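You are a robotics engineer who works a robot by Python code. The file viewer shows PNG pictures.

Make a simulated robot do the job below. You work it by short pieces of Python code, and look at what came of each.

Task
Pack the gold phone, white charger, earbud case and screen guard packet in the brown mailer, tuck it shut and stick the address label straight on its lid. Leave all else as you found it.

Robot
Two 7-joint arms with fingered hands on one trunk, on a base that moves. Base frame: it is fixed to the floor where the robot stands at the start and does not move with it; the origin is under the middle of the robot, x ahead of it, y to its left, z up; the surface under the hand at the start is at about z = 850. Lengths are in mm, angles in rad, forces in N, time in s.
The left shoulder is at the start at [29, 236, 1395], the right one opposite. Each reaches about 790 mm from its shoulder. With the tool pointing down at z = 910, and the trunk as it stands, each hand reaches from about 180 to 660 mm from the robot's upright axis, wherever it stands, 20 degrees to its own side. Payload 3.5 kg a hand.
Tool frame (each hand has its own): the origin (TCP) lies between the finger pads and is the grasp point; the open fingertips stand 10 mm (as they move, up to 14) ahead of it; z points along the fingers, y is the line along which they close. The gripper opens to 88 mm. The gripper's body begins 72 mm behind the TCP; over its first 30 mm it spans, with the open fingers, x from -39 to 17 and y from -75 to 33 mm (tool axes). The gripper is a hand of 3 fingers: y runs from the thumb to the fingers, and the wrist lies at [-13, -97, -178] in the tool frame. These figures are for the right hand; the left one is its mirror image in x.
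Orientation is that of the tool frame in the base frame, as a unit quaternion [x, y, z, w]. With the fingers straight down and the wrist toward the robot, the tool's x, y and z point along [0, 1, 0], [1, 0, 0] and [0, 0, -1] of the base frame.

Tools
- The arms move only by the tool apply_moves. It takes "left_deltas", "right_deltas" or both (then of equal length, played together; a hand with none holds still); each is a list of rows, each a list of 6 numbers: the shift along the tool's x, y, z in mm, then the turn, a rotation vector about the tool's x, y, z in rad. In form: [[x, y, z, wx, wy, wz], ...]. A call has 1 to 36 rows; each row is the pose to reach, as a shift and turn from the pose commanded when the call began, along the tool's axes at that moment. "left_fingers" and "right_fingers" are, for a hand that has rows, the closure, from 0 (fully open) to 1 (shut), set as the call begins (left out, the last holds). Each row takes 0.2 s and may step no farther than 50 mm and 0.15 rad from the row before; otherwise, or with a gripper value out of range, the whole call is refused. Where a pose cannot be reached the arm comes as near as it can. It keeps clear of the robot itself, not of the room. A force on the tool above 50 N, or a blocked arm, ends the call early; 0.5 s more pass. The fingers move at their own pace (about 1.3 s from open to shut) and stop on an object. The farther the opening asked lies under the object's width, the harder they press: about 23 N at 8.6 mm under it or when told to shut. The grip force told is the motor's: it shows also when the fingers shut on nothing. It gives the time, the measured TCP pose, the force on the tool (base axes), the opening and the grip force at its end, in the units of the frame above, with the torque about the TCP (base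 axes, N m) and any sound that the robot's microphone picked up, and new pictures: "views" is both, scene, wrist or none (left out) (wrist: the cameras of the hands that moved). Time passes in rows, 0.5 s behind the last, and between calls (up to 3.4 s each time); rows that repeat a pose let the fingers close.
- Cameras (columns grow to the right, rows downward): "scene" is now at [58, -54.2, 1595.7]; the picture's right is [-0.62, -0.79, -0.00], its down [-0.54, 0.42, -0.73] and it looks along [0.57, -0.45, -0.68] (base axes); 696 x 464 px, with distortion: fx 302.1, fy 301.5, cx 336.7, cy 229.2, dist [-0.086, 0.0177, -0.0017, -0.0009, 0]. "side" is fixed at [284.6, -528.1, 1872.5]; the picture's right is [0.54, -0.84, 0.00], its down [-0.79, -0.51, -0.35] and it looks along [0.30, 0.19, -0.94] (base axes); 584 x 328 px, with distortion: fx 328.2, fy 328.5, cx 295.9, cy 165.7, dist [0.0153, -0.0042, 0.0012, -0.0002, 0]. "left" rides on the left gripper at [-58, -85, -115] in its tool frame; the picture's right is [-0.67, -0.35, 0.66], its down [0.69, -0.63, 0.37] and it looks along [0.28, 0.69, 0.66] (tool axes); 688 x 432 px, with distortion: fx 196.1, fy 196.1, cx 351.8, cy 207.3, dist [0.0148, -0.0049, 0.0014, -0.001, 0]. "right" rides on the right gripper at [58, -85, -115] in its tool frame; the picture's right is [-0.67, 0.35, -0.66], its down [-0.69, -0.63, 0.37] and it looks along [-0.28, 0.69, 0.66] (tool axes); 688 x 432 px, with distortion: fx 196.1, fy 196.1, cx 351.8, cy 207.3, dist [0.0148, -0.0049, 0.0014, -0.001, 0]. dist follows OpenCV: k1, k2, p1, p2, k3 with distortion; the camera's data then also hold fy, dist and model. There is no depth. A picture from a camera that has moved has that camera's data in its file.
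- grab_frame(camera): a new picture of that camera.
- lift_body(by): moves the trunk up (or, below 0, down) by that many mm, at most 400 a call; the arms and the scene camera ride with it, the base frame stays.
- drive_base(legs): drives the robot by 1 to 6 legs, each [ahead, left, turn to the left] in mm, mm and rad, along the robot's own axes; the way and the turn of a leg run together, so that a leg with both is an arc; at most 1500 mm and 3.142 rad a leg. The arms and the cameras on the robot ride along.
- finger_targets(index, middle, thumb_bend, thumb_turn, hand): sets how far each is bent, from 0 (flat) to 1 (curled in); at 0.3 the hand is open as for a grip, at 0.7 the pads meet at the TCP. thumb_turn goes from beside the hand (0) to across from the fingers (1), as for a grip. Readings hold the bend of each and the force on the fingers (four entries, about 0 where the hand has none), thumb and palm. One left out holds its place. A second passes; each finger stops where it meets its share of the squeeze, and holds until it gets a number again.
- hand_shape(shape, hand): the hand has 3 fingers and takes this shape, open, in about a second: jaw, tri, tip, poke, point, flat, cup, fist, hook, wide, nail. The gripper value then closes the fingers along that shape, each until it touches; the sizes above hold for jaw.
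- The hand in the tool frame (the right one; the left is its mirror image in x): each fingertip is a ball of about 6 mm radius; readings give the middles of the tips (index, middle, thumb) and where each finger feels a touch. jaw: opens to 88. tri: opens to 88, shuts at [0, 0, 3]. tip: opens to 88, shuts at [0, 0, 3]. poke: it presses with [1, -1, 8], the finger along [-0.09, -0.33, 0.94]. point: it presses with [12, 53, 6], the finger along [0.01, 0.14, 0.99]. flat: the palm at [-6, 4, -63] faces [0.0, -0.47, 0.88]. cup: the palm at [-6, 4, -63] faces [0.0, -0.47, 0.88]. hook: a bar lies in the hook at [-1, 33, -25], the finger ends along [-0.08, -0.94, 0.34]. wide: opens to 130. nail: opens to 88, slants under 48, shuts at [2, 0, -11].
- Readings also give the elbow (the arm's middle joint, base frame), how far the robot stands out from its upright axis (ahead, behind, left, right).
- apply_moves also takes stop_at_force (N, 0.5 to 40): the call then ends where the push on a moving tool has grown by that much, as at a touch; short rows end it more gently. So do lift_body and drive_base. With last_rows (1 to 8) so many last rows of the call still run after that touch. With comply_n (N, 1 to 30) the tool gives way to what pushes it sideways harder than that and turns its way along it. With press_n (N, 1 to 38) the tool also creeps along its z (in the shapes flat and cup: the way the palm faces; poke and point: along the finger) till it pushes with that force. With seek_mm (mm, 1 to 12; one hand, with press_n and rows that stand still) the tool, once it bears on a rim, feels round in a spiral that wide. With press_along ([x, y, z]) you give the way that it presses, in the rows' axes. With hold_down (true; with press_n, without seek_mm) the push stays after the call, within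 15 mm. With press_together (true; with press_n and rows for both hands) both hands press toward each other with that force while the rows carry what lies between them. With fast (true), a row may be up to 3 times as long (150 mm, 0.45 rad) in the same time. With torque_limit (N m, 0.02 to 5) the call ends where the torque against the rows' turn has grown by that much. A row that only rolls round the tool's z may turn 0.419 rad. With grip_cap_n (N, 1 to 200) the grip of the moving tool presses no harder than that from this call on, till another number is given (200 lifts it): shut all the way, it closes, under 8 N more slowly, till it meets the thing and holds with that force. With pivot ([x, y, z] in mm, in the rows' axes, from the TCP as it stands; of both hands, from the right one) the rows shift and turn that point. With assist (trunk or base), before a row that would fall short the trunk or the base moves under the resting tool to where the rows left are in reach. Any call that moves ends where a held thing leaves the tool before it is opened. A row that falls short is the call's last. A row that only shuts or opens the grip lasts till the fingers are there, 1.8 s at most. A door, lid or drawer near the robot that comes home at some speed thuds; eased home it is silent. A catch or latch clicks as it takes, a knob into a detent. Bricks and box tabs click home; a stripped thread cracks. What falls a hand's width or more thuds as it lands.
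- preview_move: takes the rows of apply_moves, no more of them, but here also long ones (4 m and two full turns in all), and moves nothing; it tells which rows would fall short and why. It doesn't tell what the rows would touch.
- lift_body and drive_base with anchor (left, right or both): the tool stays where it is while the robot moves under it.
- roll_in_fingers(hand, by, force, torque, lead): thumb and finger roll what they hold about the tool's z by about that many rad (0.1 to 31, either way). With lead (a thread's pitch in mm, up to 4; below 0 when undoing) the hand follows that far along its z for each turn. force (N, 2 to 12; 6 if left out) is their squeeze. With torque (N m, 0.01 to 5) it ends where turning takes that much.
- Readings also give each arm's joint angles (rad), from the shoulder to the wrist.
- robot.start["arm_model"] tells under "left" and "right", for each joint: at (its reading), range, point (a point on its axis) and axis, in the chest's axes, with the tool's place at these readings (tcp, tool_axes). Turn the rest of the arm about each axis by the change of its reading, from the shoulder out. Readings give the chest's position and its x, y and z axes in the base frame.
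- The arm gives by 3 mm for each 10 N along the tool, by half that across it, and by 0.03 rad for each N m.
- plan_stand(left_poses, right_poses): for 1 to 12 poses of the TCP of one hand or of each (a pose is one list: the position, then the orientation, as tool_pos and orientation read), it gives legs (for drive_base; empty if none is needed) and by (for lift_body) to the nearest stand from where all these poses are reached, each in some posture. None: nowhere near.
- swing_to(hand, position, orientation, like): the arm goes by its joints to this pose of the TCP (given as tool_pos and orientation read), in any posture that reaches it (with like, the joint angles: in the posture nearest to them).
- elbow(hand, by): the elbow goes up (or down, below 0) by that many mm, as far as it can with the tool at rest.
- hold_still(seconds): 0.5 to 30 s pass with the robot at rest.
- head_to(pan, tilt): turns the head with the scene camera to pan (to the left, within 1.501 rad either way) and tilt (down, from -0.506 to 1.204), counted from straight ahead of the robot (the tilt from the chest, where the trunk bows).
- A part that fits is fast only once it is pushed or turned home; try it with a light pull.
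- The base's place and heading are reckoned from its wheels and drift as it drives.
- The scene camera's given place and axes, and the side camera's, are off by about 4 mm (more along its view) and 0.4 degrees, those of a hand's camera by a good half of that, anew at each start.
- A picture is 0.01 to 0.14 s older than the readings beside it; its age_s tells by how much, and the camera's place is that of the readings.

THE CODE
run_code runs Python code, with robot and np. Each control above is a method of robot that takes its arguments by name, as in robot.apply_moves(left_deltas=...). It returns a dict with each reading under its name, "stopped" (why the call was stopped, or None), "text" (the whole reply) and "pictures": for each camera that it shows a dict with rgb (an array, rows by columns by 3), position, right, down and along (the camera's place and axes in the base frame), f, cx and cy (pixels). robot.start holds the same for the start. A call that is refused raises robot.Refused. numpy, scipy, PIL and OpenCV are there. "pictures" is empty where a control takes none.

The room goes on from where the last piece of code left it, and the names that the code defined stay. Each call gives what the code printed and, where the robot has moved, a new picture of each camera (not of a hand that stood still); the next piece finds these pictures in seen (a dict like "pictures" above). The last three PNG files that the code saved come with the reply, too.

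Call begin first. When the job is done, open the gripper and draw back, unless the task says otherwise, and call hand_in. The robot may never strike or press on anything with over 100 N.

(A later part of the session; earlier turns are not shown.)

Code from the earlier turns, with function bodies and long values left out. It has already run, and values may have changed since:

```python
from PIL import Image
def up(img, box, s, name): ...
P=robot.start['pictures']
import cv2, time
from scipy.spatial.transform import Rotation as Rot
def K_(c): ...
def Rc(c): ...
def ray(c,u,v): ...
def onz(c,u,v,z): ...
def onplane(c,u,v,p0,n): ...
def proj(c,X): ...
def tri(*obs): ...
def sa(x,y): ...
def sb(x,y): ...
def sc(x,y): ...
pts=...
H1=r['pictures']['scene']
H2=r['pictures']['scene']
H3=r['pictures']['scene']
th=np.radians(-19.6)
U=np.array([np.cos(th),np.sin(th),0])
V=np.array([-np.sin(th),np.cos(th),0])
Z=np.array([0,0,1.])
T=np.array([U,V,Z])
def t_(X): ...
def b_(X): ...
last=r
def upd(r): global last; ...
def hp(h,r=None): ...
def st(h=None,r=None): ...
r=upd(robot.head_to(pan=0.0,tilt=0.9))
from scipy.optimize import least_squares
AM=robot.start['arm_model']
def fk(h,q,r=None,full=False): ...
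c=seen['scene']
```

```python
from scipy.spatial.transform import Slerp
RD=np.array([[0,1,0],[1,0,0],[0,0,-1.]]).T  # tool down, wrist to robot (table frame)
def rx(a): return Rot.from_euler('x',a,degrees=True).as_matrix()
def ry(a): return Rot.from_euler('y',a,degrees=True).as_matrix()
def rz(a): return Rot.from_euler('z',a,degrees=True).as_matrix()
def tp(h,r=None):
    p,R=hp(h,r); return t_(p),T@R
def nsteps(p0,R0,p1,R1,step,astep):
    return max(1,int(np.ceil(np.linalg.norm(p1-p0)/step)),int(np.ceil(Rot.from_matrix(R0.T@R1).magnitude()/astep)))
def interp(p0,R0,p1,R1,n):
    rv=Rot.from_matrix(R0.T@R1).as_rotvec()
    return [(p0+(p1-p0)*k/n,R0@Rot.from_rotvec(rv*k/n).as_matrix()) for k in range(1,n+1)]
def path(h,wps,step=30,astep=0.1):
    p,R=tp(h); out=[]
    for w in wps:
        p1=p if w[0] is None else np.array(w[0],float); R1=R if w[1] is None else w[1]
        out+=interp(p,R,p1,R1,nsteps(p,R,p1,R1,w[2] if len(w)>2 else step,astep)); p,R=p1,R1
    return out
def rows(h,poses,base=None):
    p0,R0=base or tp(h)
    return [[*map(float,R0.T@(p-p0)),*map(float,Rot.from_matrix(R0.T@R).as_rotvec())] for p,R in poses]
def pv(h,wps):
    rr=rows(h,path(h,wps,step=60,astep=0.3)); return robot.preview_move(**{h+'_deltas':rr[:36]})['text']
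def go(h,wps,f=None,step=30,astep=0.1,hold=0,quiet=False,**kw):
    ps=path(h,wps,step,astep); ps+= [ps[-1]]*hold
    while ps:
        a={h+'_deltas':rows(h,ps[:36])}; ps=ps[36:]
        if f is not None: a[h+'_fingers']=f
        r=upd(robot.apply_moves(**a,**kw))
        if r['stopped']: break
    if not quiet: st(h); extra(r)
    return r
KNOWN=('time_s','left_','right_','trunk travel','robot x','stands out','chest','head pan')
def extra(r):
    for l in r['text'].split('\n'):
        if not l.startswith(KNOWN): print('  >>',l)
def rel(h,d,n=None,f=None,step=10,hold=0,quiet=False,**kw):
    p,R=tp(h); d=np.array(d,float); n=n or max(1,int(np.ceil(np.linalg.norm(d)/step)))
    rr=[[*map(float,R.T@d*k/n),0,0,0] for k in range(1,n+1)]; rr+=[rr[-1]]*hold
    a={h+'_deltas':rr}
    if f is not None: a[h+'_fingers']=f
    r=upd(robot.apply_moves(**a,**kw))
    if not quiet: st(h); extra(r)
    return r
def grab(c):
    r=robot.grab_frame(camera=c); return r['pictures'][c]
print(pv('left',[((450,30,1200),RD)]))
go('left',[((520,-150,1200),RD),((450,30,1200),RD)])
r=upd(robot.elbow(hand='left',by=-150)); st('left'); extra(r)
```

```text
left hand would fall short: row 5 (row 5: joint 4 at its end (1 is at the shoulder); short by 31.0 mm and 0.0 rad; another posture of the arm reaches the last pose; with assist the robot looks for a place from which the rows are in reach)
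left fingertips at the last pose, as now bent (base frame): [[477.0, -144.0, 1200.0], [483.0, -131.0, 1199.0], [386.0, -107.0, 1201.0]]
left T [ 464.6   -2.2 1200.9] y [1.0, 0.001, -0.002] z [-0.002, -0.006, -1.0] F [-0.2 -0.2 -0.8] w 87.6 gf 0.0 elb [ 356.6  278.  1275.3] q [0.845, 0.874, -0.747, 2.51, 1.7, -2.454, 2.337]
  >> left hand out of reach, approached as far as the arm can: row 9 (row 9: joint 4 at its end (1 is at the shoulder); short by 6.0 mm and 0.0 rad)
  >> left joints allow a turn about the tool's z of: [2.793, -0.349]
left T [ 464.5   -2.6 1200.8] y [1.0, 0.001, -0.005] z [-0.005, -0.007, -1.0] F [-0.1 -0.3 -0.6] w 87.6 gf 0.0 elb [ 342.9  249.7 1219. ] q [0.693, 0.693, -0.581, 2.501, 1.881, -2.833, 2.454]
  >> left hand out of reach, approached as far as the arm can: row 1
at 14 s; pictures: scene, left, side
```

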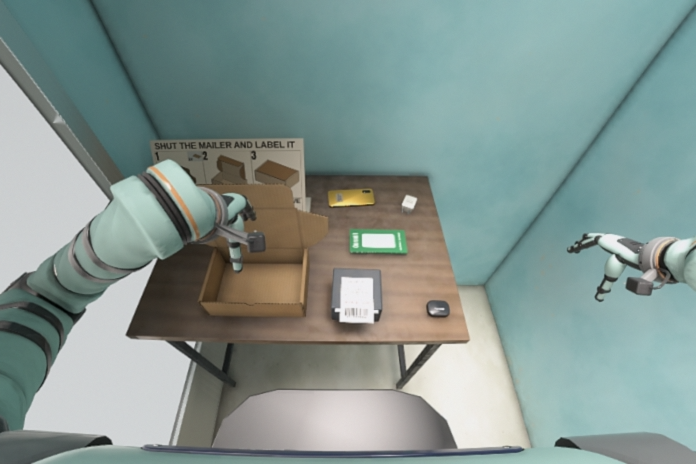

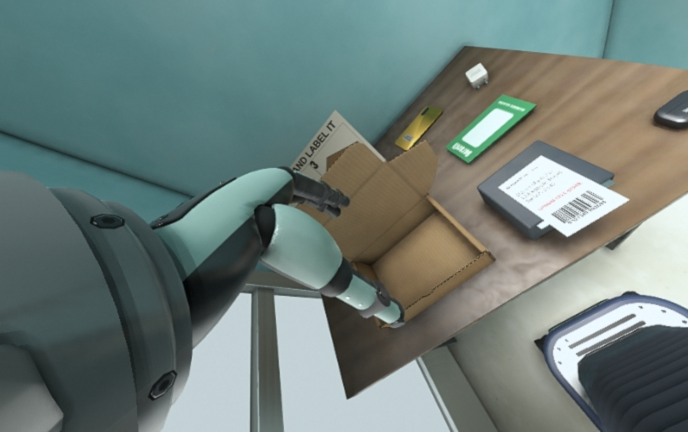

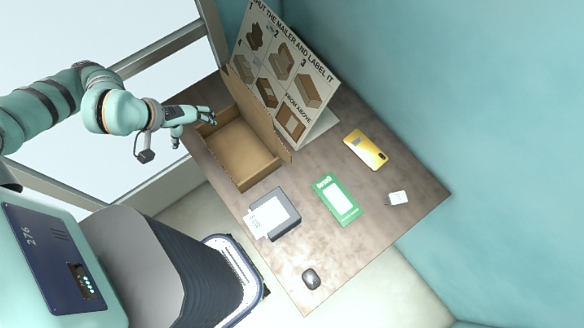

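```python
_AM={h:dict(a=np.array(AM[h]['axis'])/np.linalg.norm(AM[h]['axis'],axis=1)[:,None],p=np.array(AM[h]['point']),at=np.array(AM[h]['at']),tcp=np.array(AM[h]['tcp']),R=np.array(AM[h]['tool_axes']).T,rg=np.array(AM[h]['range'])) for h in AM}
def rod(a,t):
    K=np.array([[0,-a[2],a[1]],[a[2],0,-a[0]],[-a[1],a[0],0]]); return np.eye(3)+np.sin(t)*K+(1-np.cos(t))*K@K
def chest(r=None):
    r=r or last; return t_(r['chest position']),T@np.array(r['chest axes']).T
def fkj(h,q,ch):
    m=_AM[h]; c,C=ch; R=C.copy(); t=c.copy(); ps=[];ax=[]
    for i in range(7):
        ps.append(R@m['p'][i]+t); ax.append(R@m['a'][i])
        Ri=rod(m['a'][i],q[i]-m['at'][i]); t=t+R@(m['p'][i]-Ri@m['p'][i]); R=R@Ri
    p=R@m['tcp']+t; ps=np.array(ps);ax=np.array(ax)
    J=np.vstack([np.cross(ax,p-ps).T,ax.T*200])
    return p,R@m['R'],ps,J
def ik(h,p,R,q0,ch,it=60):
    q=np.array(q0,float); rg=_AM[h]['rg']
    for k in range(it):
        pp,RR,ps,J=fkj(h,q,ch)
        e=np.r_[p-pp,200*Rot.from_matrix(R@RR.T).as_rotvec()]
        if np.linalg.norm(e)<0.5: break
        Jm=J.copy()
        for _ in range(2):
            dq=Jm.T@np.linalg.solve(Jm@Jm.T+np.eye(6)*(30+np.linalg.norm(e)*3),e)
            bad=((q+dq<rg[:,0])&(q<=rg[:,0]+1e-6))|((q+dq>rg[:,1])&(q>=rg[:,1]-1e-6))
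            if not bad.any(): break
            Jm[:,bad]=0
        dq*=min(1,0.4/max(1e-9,abs(dq).max()))
        q=np.clip(q+dq,rg[:,0],rg[:,1])
    return q,np.linalg.norm(e),ps
rng=np.random.default_rng(0)
def iks(h,p,R,ch,n=25):
    out=[];rg=_AM[h]['rg']
    for k in range(n):
        q,e,ps=ik(h,np.array(p,float),R,rng.uniform(rg[:,0]*.8,rg[:,1]*.8),ch)
        if e<1.5: out.append((q,ps,np.minimum(q-rg[:,0],rg[:,1]-q).min()))
    return out
def stand(u,v,dz,yaw=0): return (np.array([u,v,1380.3+dz])+rz(yaw)@np.array([-28,0,0.]),rz(yaw))
tg={'phone':(902,-196,858),'packet':(713,-267,860),'charger':(861,-381,865),'case':(498,-404,862),'box':(572,55,865),'boxhi':(540,55,1020)}
for s in [(240,-100,-250),(240,-100,-350),(240,0,-250),(240,-40,-150)]:
    print(s)
    for k,p in tg.items():
        o=iks('right',p,RD,stand(*s),10)
        o=[x for x in o if x[1][3][2]>950]
        if o:
            b=max(o,key=lambda x:x[2]); print('  ',k,len(o),np.round(b[0],2).tolist(),b[1][3],round(b[2],2))
        else: print('  ',k,'none')
```

```text
(240, -100, -250)
   phone 6 [1.46, 0.43, -1.64, 0.83, -2.14, 0.92, -2.44] [ 570.6 -352.4 1119.9] 0.57
   packet 2 [0.75, 0.83, -0.83, 1.98, 1.09, -1.72, 1.61] [ 462.6 -519.9 1001.3] 0.53
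   charger 6 [1.04, 0.89, -1.02, 1.26, 1.27, -1.11, 0.96] [ 503.1 -511.7 1071.5] 1.22
   case none
   box 3 [1.96, -0.03, -1.82, 1.65, -2.37, 1.45, -1.31] [ 525.8 -181.5 1216. ] 0.37
   boxhi 4 [2.04, 0.16, -1.4, 1.79, 1.96, -1.91, 2.68] [ 528.4 -222.4 1270.1] 0.32
(240, -100, -350)
   phone 3 [1.44, 0.5, -1.18, 0.94, 1.4, -1.31, 1.18] [ 569.4 -373.2 1032.5] 0.9
   packet 4 [1.4, 1.13, -1.35, 2.07, 1.41, -1.48, 1.81] [ 492.4 -536.  1077.6] 0.45
   charger 4 [1.16, 0.96, -0.92, 1.32, 1.44, -1.36, 0.99] [ 506.9 -518.  1011.3] 1.19
   case none
   box 1 [1.83, 0.12, -1.44, 1.73, 1.77, -1.94, 2.64] [ 549.6 -228.1 1106. ] 0.36
   boxhi 2 [2.16, 0.25, -1.24, 1.69, -2.34, 2.06, -1.94] [ 510.7 -236.6 1214.8] 0.52
(240, 0, -250)
   phone 5 [1.49, 0.65, -1.81, 0.96, 1.6, -0.74, 1.05] [ 561.  -315.6 1143.5] 0.76
   packet 4 [1.67, 1.22, -2.13, 1.99, -2.66, 0.8, -1.67] [ 472.8 -444.3 1225. ] 0.2
   charger 8 [0.83, 0.84, -0.53, 1.09, 1.26, -1.22, 0.55] [ 478.3 -420.7 1028.5] 1.06
   case 6 [2.87, 1.67, 2.44, 2.38, 2.75, 0.54, -1.17] [ 287.5 -502.2 1289.7] 0.1
   box 2 [1.86, 0.26, -1.86, 2.03, 1.44, -1.55, 2.8] [ 558.4 -168.1 1219.9] 0.2
   boxhi 3 [1.85, 0.44, -1.33, 2.17, 1.98, -2.11, 2.83] [ 557.5 -216.6 1247.4] 0.18
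(240, -40, -150)
   phone 7 [1.22, 0.37, -1.48, 0.58, 1.33, -0.73, 0.93] [ 554.  -295.9 1145.3] 0.55
   packet 7 [0.26, 0.42, -0.28, 1.8, 0.69, -1.56, 0.9] [ 358.6 -387.9  970.2] 0.71
   charger 7 [0.82, 0.73, -0.74, 0.95, 1.13, -0.92, 0.56] [ 484.9 -431.9 1100.6] 0.92
   case 4 [-0.54, 1.23, -0.18, 2.32, 0.61, -0.93, 1.15] [ 170.8 -556.4 1140.3] 0.2
   box 4 [1.52, 0.06, -1.87, 1.71, 1.25, -1.64, 2.74] [ 555.3 -185.3 1198.8] 0.26
   boxhi none
at 14 s; pictures: none, as the robot has not moved
```

```python
def qnow(h): return np.array(last[h+'_joint angles'],float)
def jpath(h,q1,n,q0=None):
    q0=qnow(h) if q0 is None else q0; ch=chest()
    return [fkj(h,q0+(np.array(q1)-q0)*k/n,ch) for k in range(1,n+1)]
qp=[0.45,0.15,-0.15,2.3,1.9,-0.9,2.3]
for p,R,ps,J in jpath('left',qp,8):
    print(p,'elb',ps[3],'wr',ps[5],'y',np.round(R[:,1],2).tolist(),'z',np.round(R[:,2],2).tolist())
```

```text
[ 433.2  -46.1 1198.3] elb [ 336.4  235.4 1204.8] wr [ 370.2   11.9 1382.2] y [0.98, -0.01, -0.19] z [-0.18, -0.25, -0.95]
[ 407.7  -90.8 1211.7] elb [ 332.6  220.5 1190.2] wr [ 377.    12.6 1383.6] y [0.93, -0.07, -0.36] z [-0.34, -0.48, -0.81]
[ 387.1 -130.3 1241.8] elb [ 327.7  205.1 1176.5] wr [ 384.1   14.5 1384. ] y [0.86, -0.18, -0.48] z [-0.47, -0.67, -0.58]
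[ 374.4 -159.8 1286. ] elb [ 321.7  189.3 1163.7] wr [ 391.5   17.5 1383.2] y [0.77, -0.31, -0.56] z [-0.54, -0.79, -0.3]
[ 371.7 -175.2 1339.5] elb [ 314.8  173.1 1152. ] wr [ 399.    21.5 1381.1] y [0.67, -0.46, -0.58] z [-0.55, -0.83, 0.02]
[ 380.1 -173.9 1396.5] elb [ 307.   156.6 1141.4] wr [ 406.4   26.4 1377.5] y [0.59, -0.61, -0.53] z [-0.51, -0.79, 0.34]
[ 399.3 -154.7 1450.1] elb [ 298.5  139.8 1132. ] wr [ 413.8   32.1 1372.1] y [0.52, -0.74, -0.43] z [-0.42, -0.66, 0.62]
[ 427.6 -118.6 1493.5] elb [ 289.3  122.7 1123.8] wr [ 420.8   38.3 1365. ] y [0.49, -0.83, -0.28] z [-0.29, -0.46, 0.84]
at 14 s; pictures: none, as the robot has not moved
```

```python
q0=qnow('left'); ch=chest()
def cost(q):
    p,R,ps,J=fkj('left',q,ch)
    return np.r_[(p-[600,150,1450])/30,(ps[3][1]-170)/20,(ps[5][1]-150)/30,(q-q0)*0.5]
s=least_squares(cost,np.clip(q0,_AM['left']['rg'][:,0]+.21,_AM['left']['rg'][:,1]-.21),bounds=(_AM['left']['rg'][:,0]+.2,_AM['left']['rg'][:,1]-.2))
qp=s.x; print(np.round(qp,2).tolist())
for p,R,ps,J in jpath('left',qp,8):
    print(p,'elb',ps[3],'wr',ps[5],'y',np.round(R[:,1],2).tolist(),'z',np.round(R[:,2],2).tolist())
```

```text
[0.89, 0.37, 0.32, 2.25, 1.24, -2.66, 2.5]
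[ 492.2   -1.4 1240.3] elb [ 347.3  239.9 1221.4] wr [ 374.8   20.1 1404.4] y [0.99, 0.12, 0.1] z [0.11, -0.11, -0.99]
[ 519.6    4.6 1279.4] elb [ 355.1  230.1 1223. ] wr [ 384.1   30.9 1428.1] y [0.95, 0.24, 0.18] z [0.23, -0.21, -0.95]
[ 542.6   16.7 1317.9] elb [ 362.4  220.3 1224.9] wr [ 391.6   44.7 1450.5] y [0.9, 0.37, 0.22] z [0.34, -0.3, -0.89]
[ 561.3   34.5 1354.2] elb [ 369.1  210.4 1226.8] wr [ 397.4   61.4 1470.9] y [0.84, 0.49, 0.23] z [0.44, -0.36, -0.82]
[ 575.9   57.6 1386.9] elb [ 375.3  200.5 1228.9] wr [ 401.9   80.7 1488.7] y [0.76, 0.61, 0.21] z [0.54, -0.42, -0.73]
[ 586.9   85.1 1414.4] elb [ 381.   190.6 1231.1] wr [ 405.3  102.3 1503.4] y [0.68, 0.72, 0.16] z [0.62, -0.45, -0.64]
[ 594.7  116.  1435.7] elb [ 386.2  180.6 1233.2] wr [ 407.9  125.5 1514.4] y [0.59, 0.8, 0.08] z [0.7, -0.46, -0.55]
[ 599.8  149.2 1449.9] elb [ 390.9  170.5 1235.3] wr [ 409.9  150.  1521.3] y [0.51, 0.86, -0.02] z [0.76, -0.46, -0.46]
at 14 s; pictures: none, as the robot has not moved
```

```python
def jgo(h,q1,n=None,**kw):
    q0=qnow(h); ch=chest(); n=n or int(np.ceil(abs(np.array(q1)-q0).sum()/0.11))
    n=min(max(n,2),36)
    b=fkj(h,q0,ch)[:2]
    rr=rows(h,[x[:2] for x in jpath(h,q1,n)],base=b)
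    r=upd(robot.apply_moves(**{h+'_deltas':rr},**kw)); st(h); extra(r); return r
jgo('left',qp)
print(pv('right',[((520,-440,1020),RD)]))
go('right',[((520,-440,1020),RD)])
```

```text
left T [ 599.7  148.8 1450.3] y [0.51, 0.86, -0.013] z [0.76, -0.457, -0.462] F [-0.6 -0.1 -0.9] w 87.6 gf 0.0 elb [ 341.9  302.3 1291. ] q [0.794, 0.902, 0.059, 2.248, 1.4, -2.295, 2.78]
  >> left joints allow a turn about the tool's z of: [1.571, 0.0]
every row is in reach
right fingertips at the last pose, as now bent (base frame): [[390.0, -601.0, 1020.0], [386.0, -614.0, 1019.0], [295.0, -572.0, 1021.0]]
right T [ 520.5 -438.5 1022. ] y [1.0, -0.003, 0.0] z [0.0, 0.0, -1.0] F [ 0.3 -0.1 -0.1] w 87.6 gf 0.0 elb [ 166.9 -572.5 1144.6] q [0.047, 0.691, -0.234, 2.061, 0.846, -1.518, 0.956]
  >> right joints allow a turn about the tool's z of: [1.571, -4.887]
at 23 s; pictures: scene, right, left, side
```

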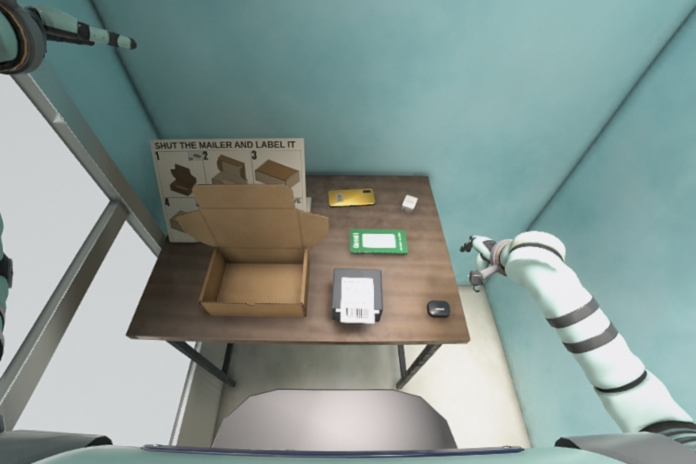

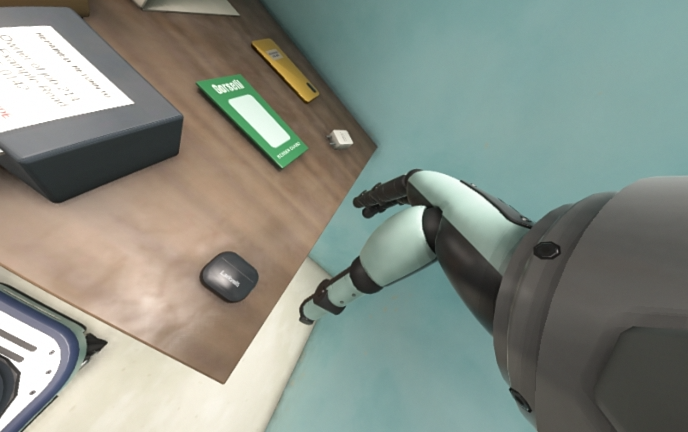

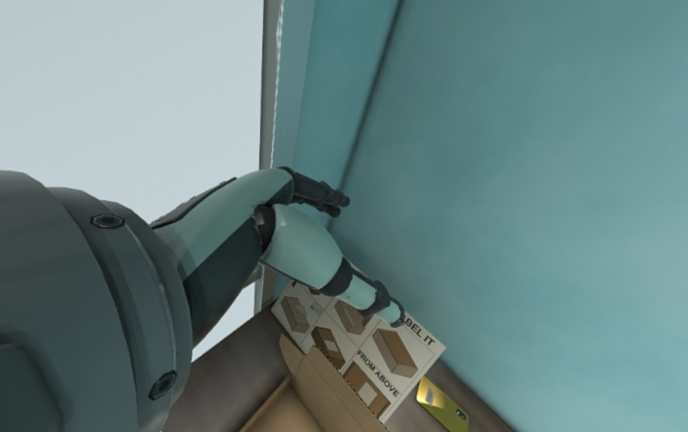

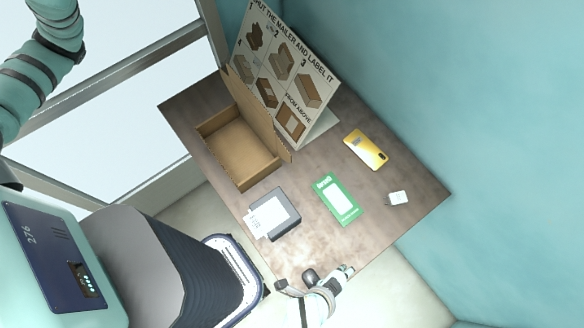

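```python
A=dict(seen)
r=upd(robot.elbow(hand='left',by=-70)); st('left'); extra(r)
def ortho(c,z,ur,vr,s=3,name=None,grid=20,marks=()):
    us=np.arange(ur[1],ur[0],-1/s); vs=np.arange(vr[1],vr[0],-1/s)
    UU,VV=np.meshgrid(us,vs,indexing='ij')
    X=np.stack([UU,VV,np.full_like(UU,z)],-1).reshape(-1,3)@T
    px=proj(c,X).reshape(len(us),len(vs),2).astype(np.float32)
    im=cv2.remap(np.ascontiguousarray(c['rgb']),px[...,0],px[...,1],cv2.INTER_CUBIC)
    if grid:
        ov=im.copy()
        for u in range(int(np.ceil(ur[0]/grid))*grid,int(ur[1])+1,grid):
            y=int(round((ur[1]-u)*s)); cv2.line(ov,(0,y),(im.shape[1],y),(255,0,0),1); cv2.putText(im,str(u),(2,y-2),0,0.4,(255,255,0),1);cv2.putText(ov,str(u),(2,y-2),0,0.4,(255,255,0),1)
        for v in range(int(np.ceil(vr[0]/grid))*grid,int(vr[1])+1,grid):
            x=int(round((vr[1]-v)*s)); cv2.line(ov,(x,0),(x,im.shape[0]),(255,0,0),1); cv2.putText(im,str(v),(x+2,12),0,0.4,(255,255,0),1);cv2.putText(ov,str(v),(x+2,12),0,0.4,(255,255,0),1)
        im=cv2.addWeighted(im,0.7,ov,0.3,0)
    for m in marks: cv2.drawMarker(im,(int((vr[1]-m[1])*s),int((ur[1]-m[0])*s)),(0,255,255),0,12,1)
    if name: Image.fromarray(im).save(name)
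    return im
def hcat(ims,name): Image.fromarray(np.hstack(ims)).save(name)
hcat([ortho(A[k],862,(420,1000),(-480,-80),1.3,grid=50) for k in ['right','scene','side']],'a.png')
print(t_(tri((A['scene'],113,200),(A['side'],197,19))[0]), t_(tri((A['scene'],128,212),(A['side'],204,32))[0]))
```

```text
left T [ 601.   147.1 1451.2] y [0.51, 0.86, -0.013] z [0.76, -0.459, -0.46] F [-0.7  0.4 -0.3] w 87.6 gf 0.0 elb [ 385.1  201.  1245.5] q [0.86, 0.475, 0.265, 2.257, 1.326, -2.649, 2.609]
  >> left hand out of reach, approached as far as the arm can: row 1
[ 681.6  404.4 1075.1] [ 685.4  393.8 1026.7]
at 24 s; pictures: scene, side, a.png
```

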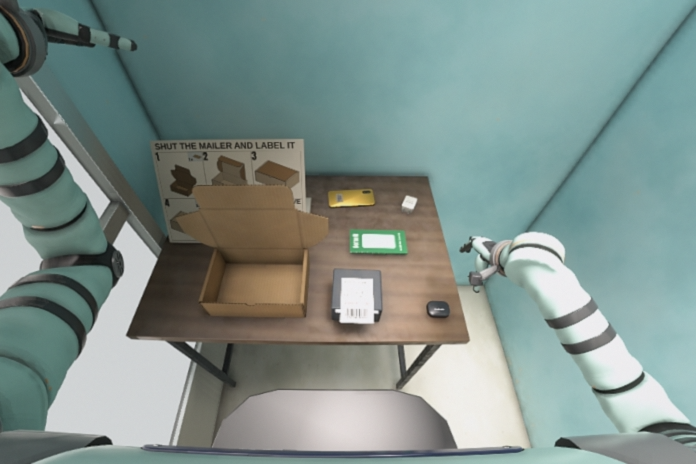

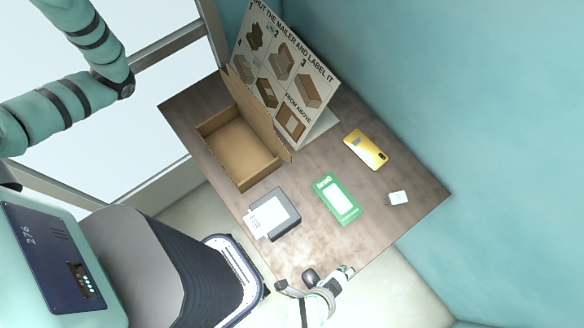

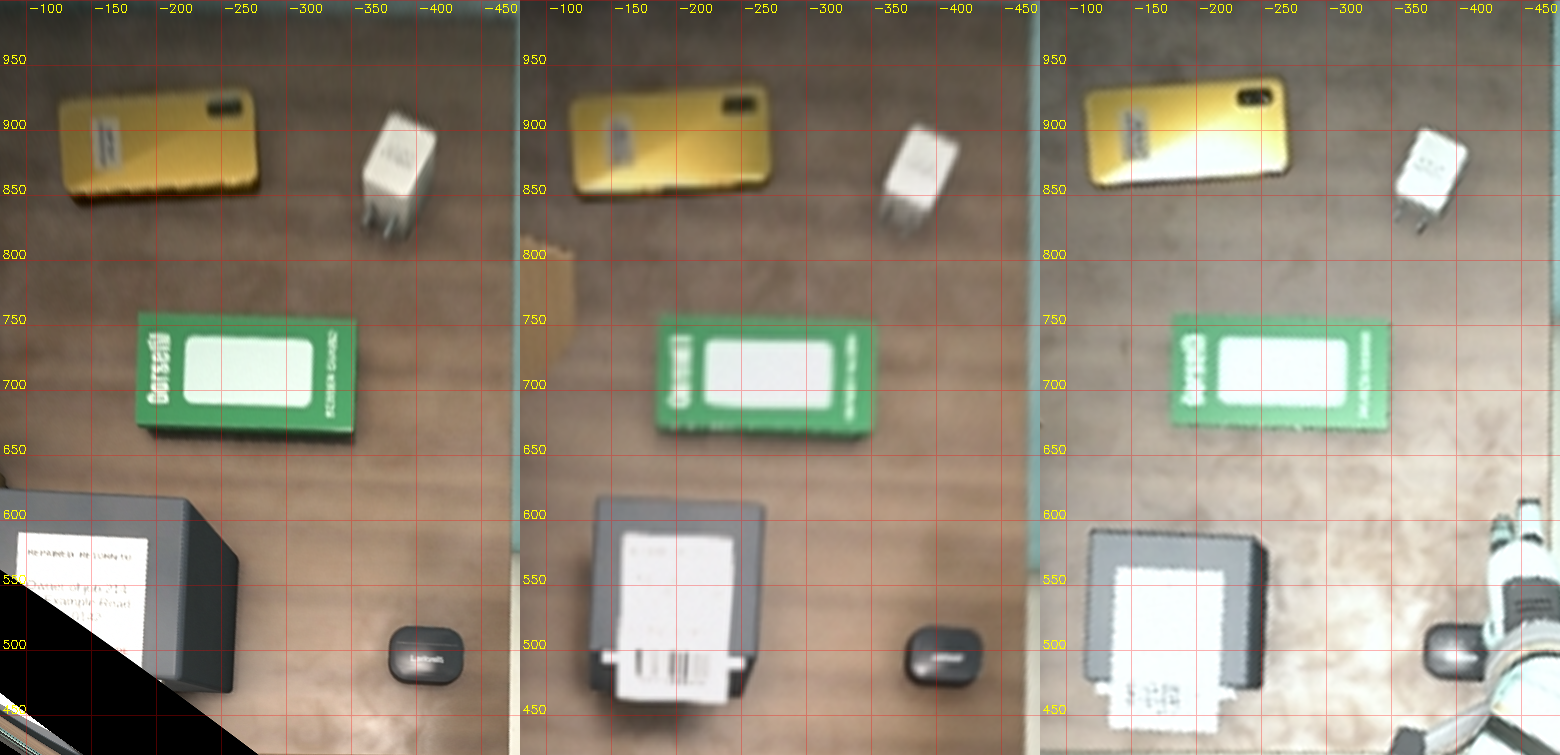

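```python
r=upd(robot.drive_base(legs=[[105,60,0]])); st(); extra(r); print(t_([*r['robot x, y, heading'][:2],0]))
r=upd(robot.lift_body(by=-200,anchor='right')); st(); extra(r); print(chest())
```

```text
left T [ 710.2  209.7 1448.1] y [0.507, 0.862, -0.016] z [0.762, -0.457, -0.46] F [-0.2 -0.2 -0.5] w 87.6 gf 0.1 elb [ 489.   261.  1241.9] q [0.86, 0.476, 0.265, 2.258, 1.33, -2.653, 2.613]
right T [ 630.  -377.7 1021.3] y [1.0, -0.002, -0.004] z [-0.004, 0.001, -1.0] F [-0.1 -0.  -0.2] w 87.6 gf 0.1 elb [ 271.9 -511.4 1145. ] q [0.042, 0.679, -0.227, 2.059, 0.841, -1.518, 0.946]
[221.2 -86.8   0. ]
left T [ 705.3  206.1 1265.3] y [0.505, 0.863, -0.012] z [0.764, -0.453, -0.46] F [ 0.  -0.7  0.2] w 87.6 gf 0.1 elb [ 466.1  369.1 1105. ] q [0.852, 0.948, 0.129, 2.339, 1.546, -2.426, 2.909]
right T [ 623.7 -380.4 1024.7] y [1.0, -0.003, -0.0] z [-0.0, 0.003, -1.0] F [ 0.   0.  -0.4] w 87.6 gf 0.0 elb [ 364.8 -578.1 1054. ] q [0.386, 1.023, -0.003, 2.389, 1.616, -2.126, 1.504]
STOPPED: the arm was blocked (left forearm on something outside, left, 1.11 m up); the commanded pose is now the measured one
  >> the left forearm leant on something, up to 26 N
  >> stops so far: 1
  >> stopped: the arm was blocked (left forearm on something outside, left, 1.11 m up); the commanded pose is now the measured one
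(array([ 220.2,  -86.9, 1195.6]), array([[ 1. ,  0. ,  0.1],
       [-0. ,  1. , -0. ],
       [-0.1,  0. ,  1. ]]))
at 29 s; pictures: scene, right, left, side
```

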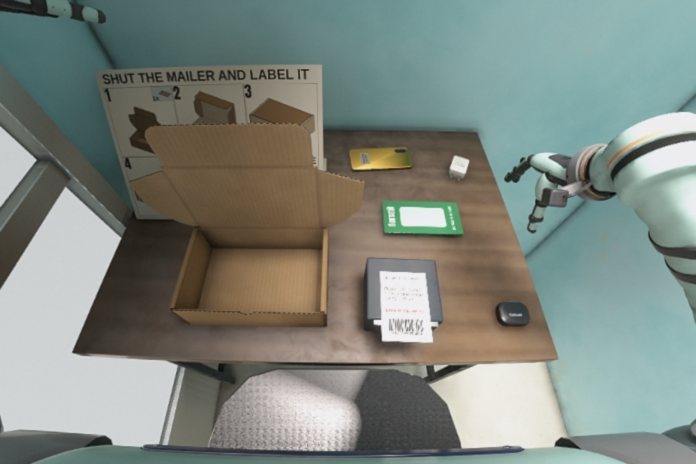

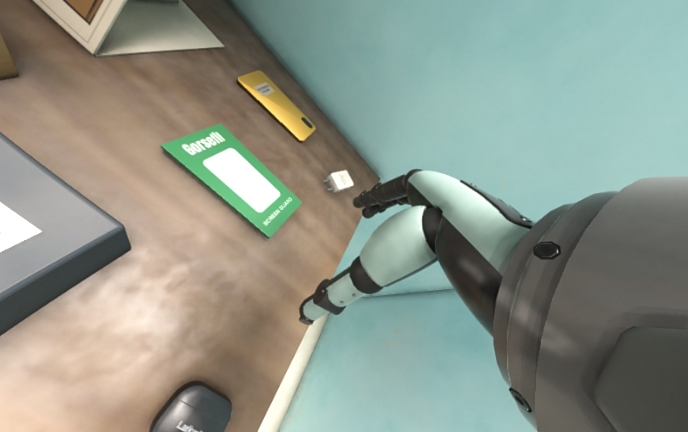

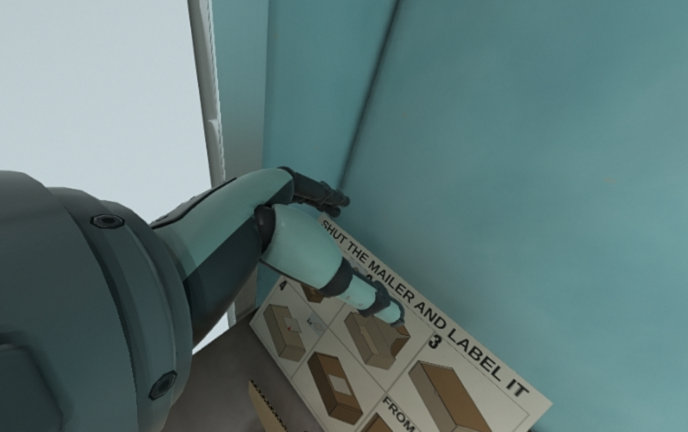

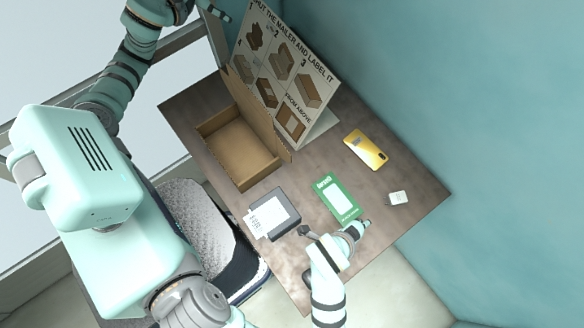

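```python
r=upd(robot.drive_base(legs=[[0,-60,0]])); st(); extra(r); print(t_([*r['robot x, y, heading'][:2],0]),r['robot x, y, heading'],r['stands out'],r['trunk travel left (down, up)'])
print(np.round(chest()[1],3).tolist())
```

```text
left T [ 705.5  143.9 1266.4] y [0.505, 0.863, -0.011] z [0.763, -0.452, -0.462] F [0.2 0.1 0.4] w 87.6 gf 0.0 elb [ 459.8  309.6 1106.8] q [0.852, 0.948, 0.131, 2.339, 1.546, -2.426, 2.908]
right T [ 625.6 -441.7 1023.2] y [1.0, -0.003, -0.0] z [-0.0, 0.003, -1.0] F [-0.9 -0.5 -0.3] w 87.6 gf 0.0 elb [ 363.6 -635.9 1052.1] q [0.384, 1.021, -0.003, 2.389, 1.614, -2.126, 1.503]
  >> stops so far: 1
[ 223.  -147.9    0. ] [160.5, -214.1, -0.341] [522.0, 256.0, 529.0, 569.0] [-271.0, 183.0]
[[0.996, 0.002, 0.092], [-0.002, 1.0, -0.002], [-0.092, 0.002, 0.996]]
at 31 s; pictures: scene, right, left, side
```

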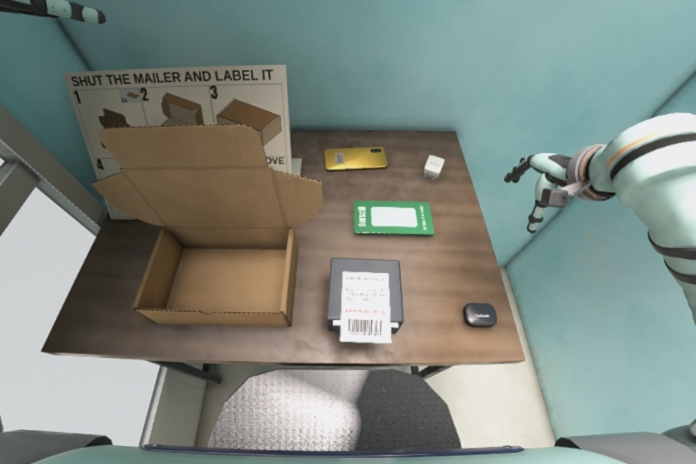

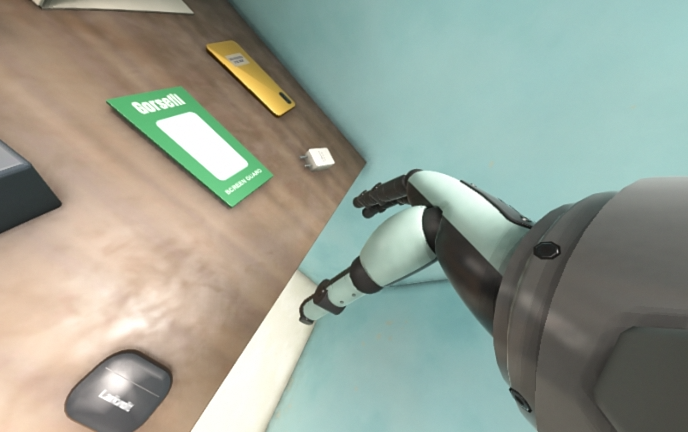

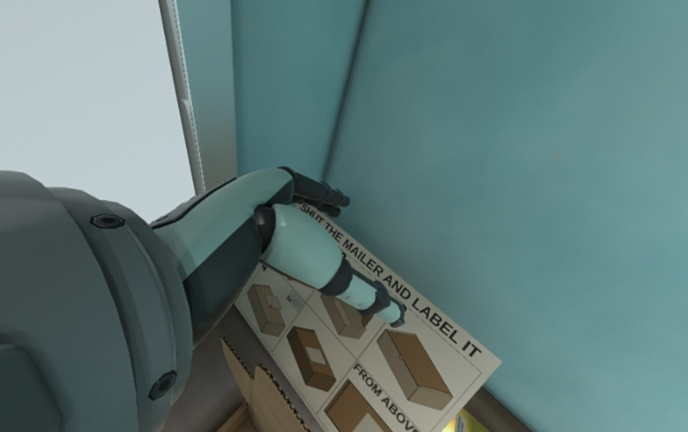

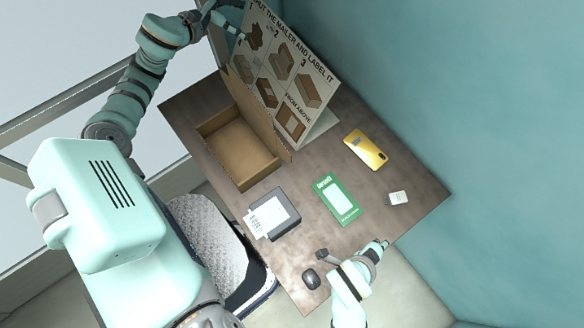

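```python
tg={'phone':(892,-198,858),'packet':(713,-267,860),'charger':(865,-385,865),'case':(496,-407,862),'box':(570,55,865),'boxhi':(560,55,990)}
for k,p in tg.items():
    print(k,pv('right',[((p[0],p[1],max(p[2],1000)),RD),(p,RD)]).split('\n')[0])
    o=iks('right',p,RD,chest(),14)
    for b in sorted(o,key=lambda x:-x[2])[:2]: print('    ',np.round(b[0],2).tolist(),b[1][3],round(b[2],2))
up(seen['left']['rgb'],(230,190,510,432),4,'a.png')
up(seen['scene']['rgb'],(60,55,340,335),4,'b.png')
```

```text
phone every row is in reach
     [1.56, 0.26, -1.92, 0.71, 1.56, -0.76, 1.31] [ 575.9 -349.4 1160.4] 0.65
     [1.26, 0.23, -1.02, 0.71, 0.94, -1.1, 1.15] [ 557.7 -363.  1092.2] 0.63
packet every row is in reach
     [0.83, 0.71, -0.98, 1.88, 0.9, -1.66, 1.7] [ 480.6 -533.1 1035.4] 0.63
     [1.11, 0.83, -1.34, 1.89, 0.95, -1.48, 1.91] [ 517.6 -540.5 1107.6] 0.63
charger every row is in reach
     [0.94, 0.67, -0.74, 1.19, 0.99, -1.19, 0.95] [ 507.1 -517.  1058.6] 1.07
     [0.83, 0.5, -0.4, 1.19, 0.84, -1.33, 0.79] [ 495.5 -485.6 1019.7] 0.9
case right hand would fall short: row 1, 2, 3, 4, 5, 6 (row 1: joint 4 at its end (1 is at the shoulder); short by 10.0 mm and 0.0 rad; the last pose is in reach with the trunk moved by 50.0 mm; with assist the robot looks for a place from which the rows are in reach)
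box every row is in reach
     [1.08, -0.24, -1.27, 1.34, 0.95, -2.14, 2.32] [ 480.8 -244.6 1028.8] 0.16
     [1.98, -0.27, -1.94, 1.34, -2.3, 1.35, -1.3] [ 503.6 -177.5 1225.6] 0.13
boxhi every row is in reach
     [2.02, -0.06, -1.57, 1.53, 1.75, -1.75, 2.62] [ 528.9 -217.8 1270.7] 0.34
     [1.58, -0.13, -1.25, 1.53, 1.61, -2.34, 2.69] [ 537.4 -234.9 1152.9] 0.27
at 31 s; pictures: scene, side, a.png, b.png
```

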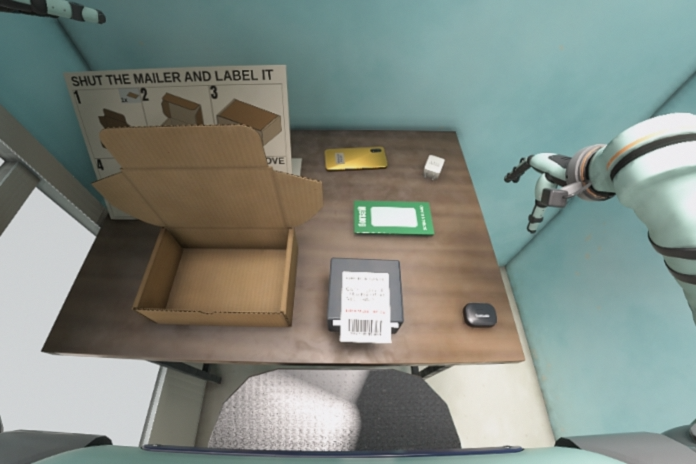

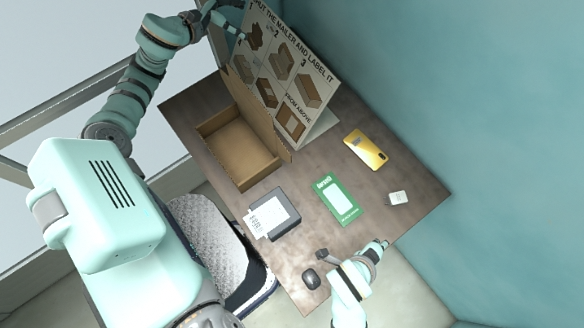

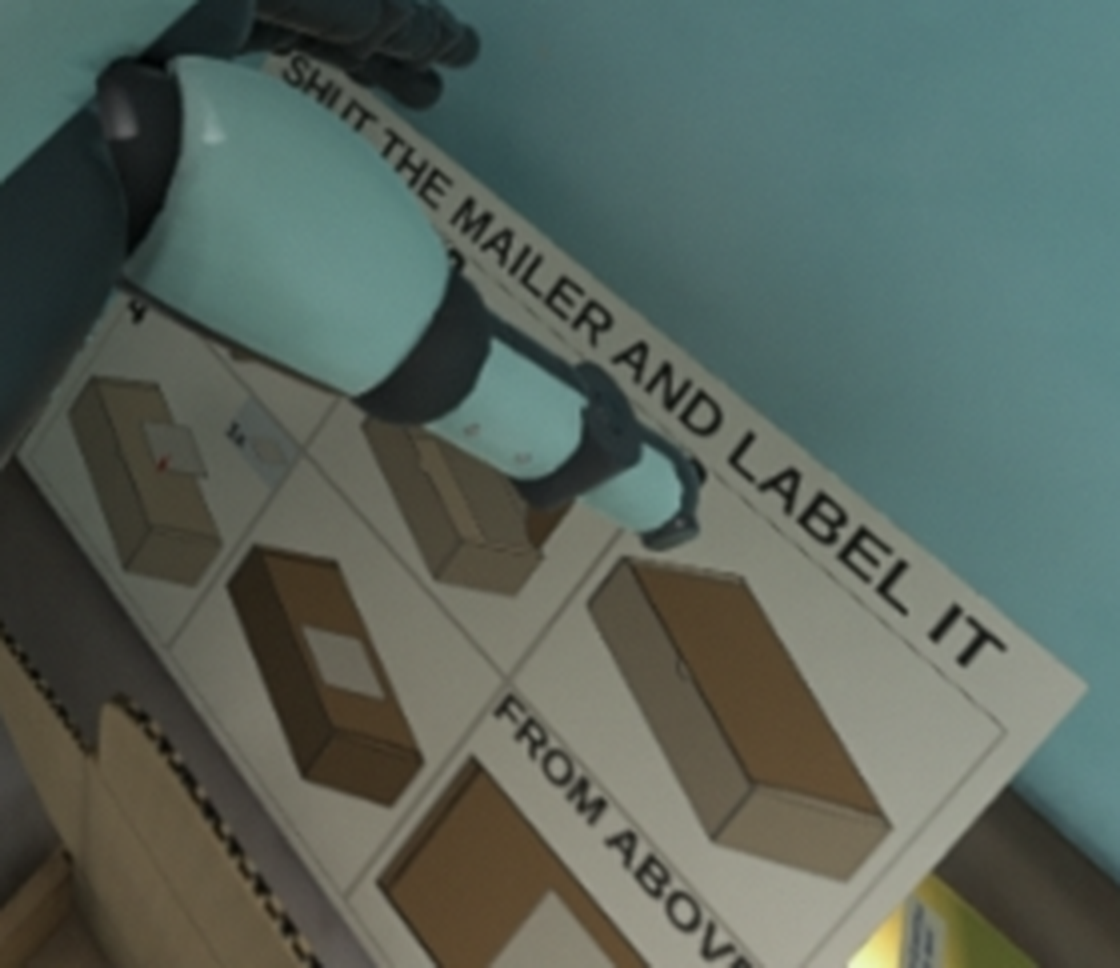

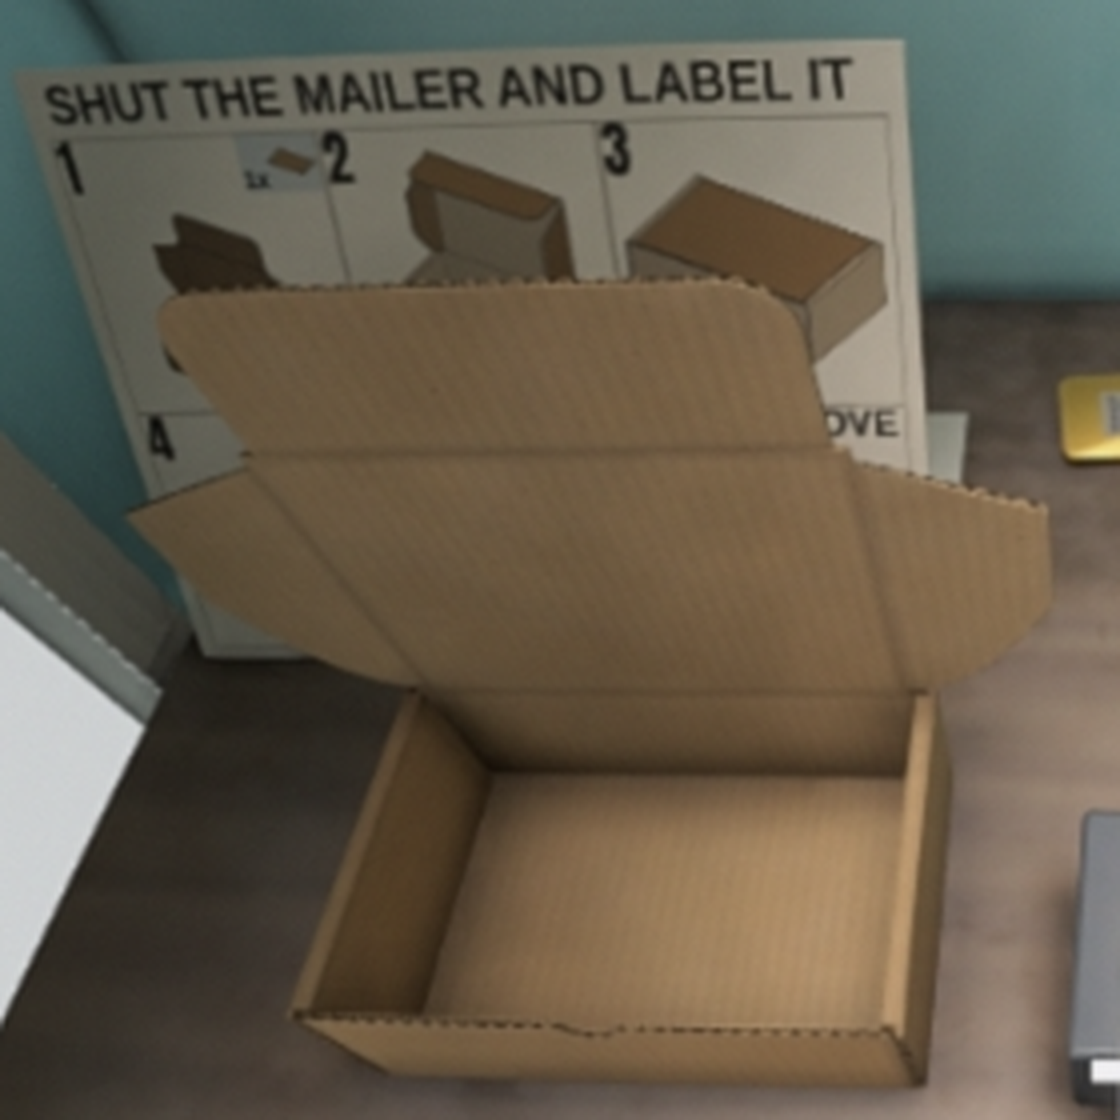

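```python
B0=dict(seen)
go('right',[((800,-330,980),RD)]); c1=grab('right')
go('right',[((885,-215,930),rz(3)@RD)]); c2=grab('right'); st('left')
hcat([ortho(c,858,(830,960),(-300,-100),4,grid=20) for c in [c1,c2]],'a.png')
```

```text
right T [ 799.9 -327.2  979.1] y [1.0, -0.003, -0.003] z [-0.003, -0.0, -1.0] F [ 0.1  0.3 -0.2] w 87.6 gf 0.1 elb [ 499.8 -504.4 1039.5] q [0.864, 0.586, -0.422, 1.705, 1.131, -1.93, 1.288]
  >> right joints allow a turn about the tool's z of: [1.92, -2.094]
  >> stops so far: 1
right T [ 884.6 -214.9  932.4] y [0.998, 0.055, 0.0] z [0.0, 0.0, -1.0] F [ 0.5 -0.9 -0.2] w 87.6 gf 0.1 elb [ 549.4 -392.2 1073.9] q [1.141, 0.279, -0.597, 1.051, 0.855, -1.489, 1.066]
  >> right joints allow a turn about the tool's z of: [0.873, -1.047]
  >> stops so far: 1
left T [ 705.5  148.8 1264.6] y [0.506, 0.863, -0.013] z [0.763, -0.454, -0.461] F [0.4 0.  0.2] w 87.6 gf 0.1 elb [ 464.7  308.6 1106.1] q [0.848, 0.949, 0.131, 2.344, 1.55, -2.428, 2.913]
at 34 s; pictures: scene, right, left, side, a.png
```

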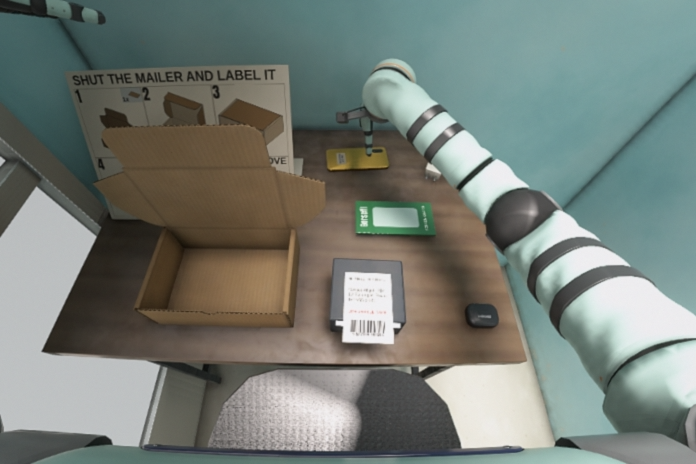

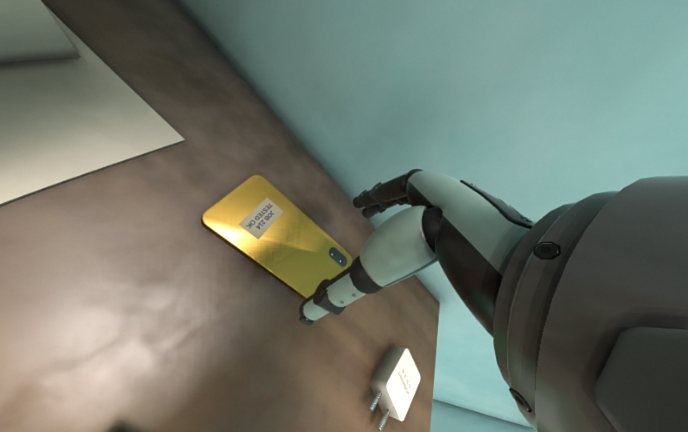

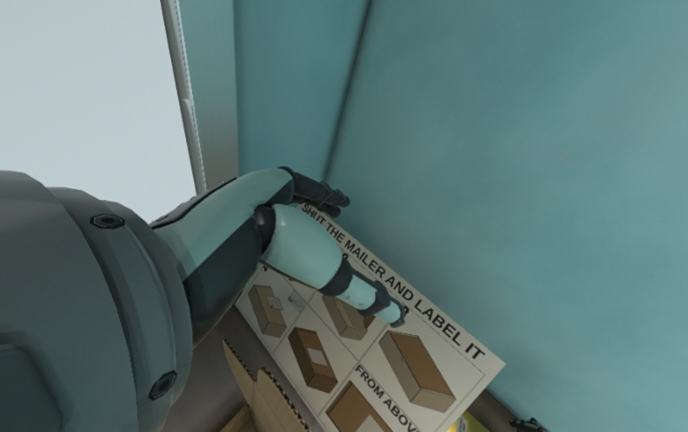

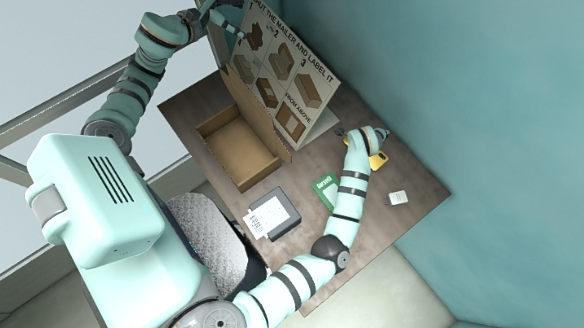

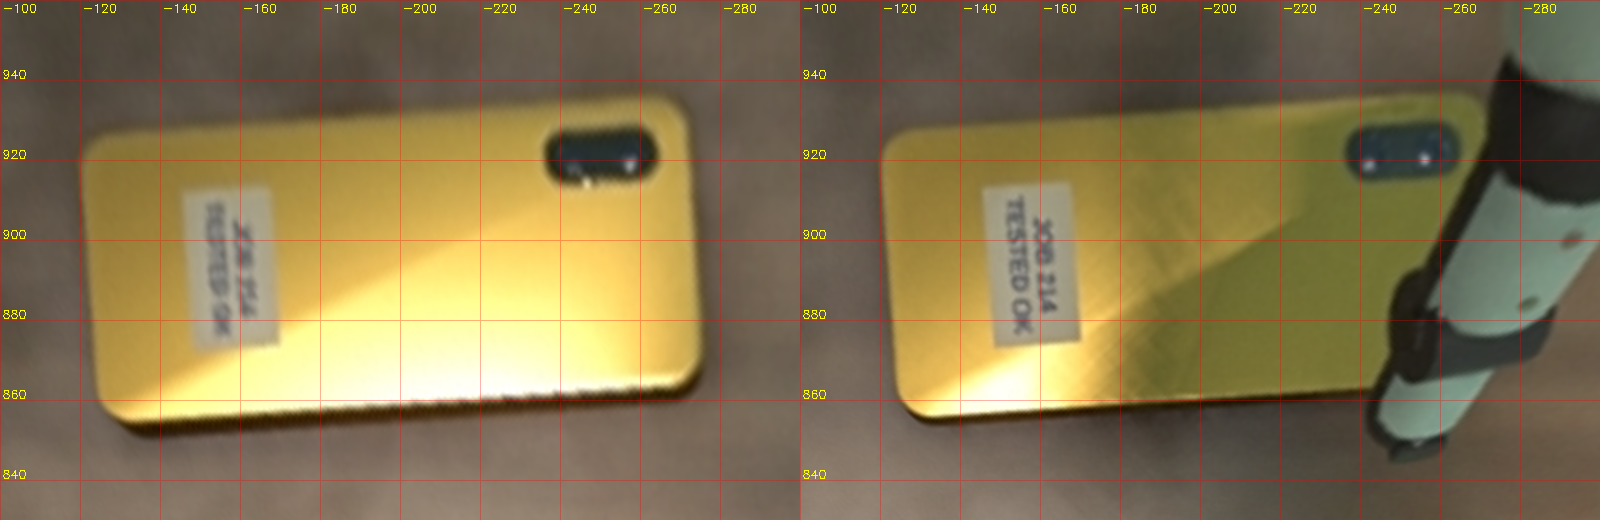

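```python
Rp=rz(3.7)@RD
go('right',[((896,-197,885),Rp)],step=15); go('right',[((896,-197,872),Rp)],step=8)
r=rel('right',[0,0,-18],step=1.5,stop_at_force=2.5)
print(r['right_fingertips'],r['right_finger forces'])
```

```text
right T [ 895.2 -196.4  885.6] y [0.998, 0.064, 0.005] z [0.005, -0.003, -1.0] F [-0.7 -0.6 -0.5] w 87.6 gf 0.0 elb [ 550.2 -364.9 1070.8] q [1.166, 0.195, -0.651, 0.827, 0.761, -1.265, 0.988]
  >> right joints allow a turn about the tool's z of: [0.524, -0.698]
  >> stops so far: 1
right T [ 895.5 -196.6  871.7] y [0.998, 0.065, -0.002] z [-0.002, 0.004, -1.0] F [-1.1 -0.6  0.2] w 87.6 gf 0.1 elb [ 550.1 -361.3 1067.7] q [1.166, 0.18, -0.656, 0.77, 0.754, -1.211, 0.96]
  >> right joints allow a turn about the tool's z of: [0.524, -0.698]
  >> stops so far: 1
right T [ 896.9 -197.5  859. ] y [0.998, 0.064, -0.001] z [-0.001, 0.006, -1.0] F [0.3 0.  0.4] w 87.6 gf 0.0 elb [ 546.5 -356.7 1070.9] q [1.166, 0.166, -0.665, 0.723, 0.737, -1.159, 0.941]
STOPPED: stopped in row 11 (right hand): the force on the tool changed by as much as was asked; the commanded pose now lies on the row's line, as far along as the tool got
  >> right joints allow a turn about the tool's z of: [0.524, -0.524]
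  >> stops so far: 1
  >> stopped in row 11 (right hand): the force on the tool changed by as much as was asked; the commanded pose now lies on the row's line, as far along as the tool got
[[5.5, 50.0, 2.0], [-8.9, 49.9, 3.3], [-0.3, -50.0, 0.9]] [0.0, 0.4, 0.1, 0.0, 0.0, 0.0]
at 40 s; pictures: scene, right, side
```

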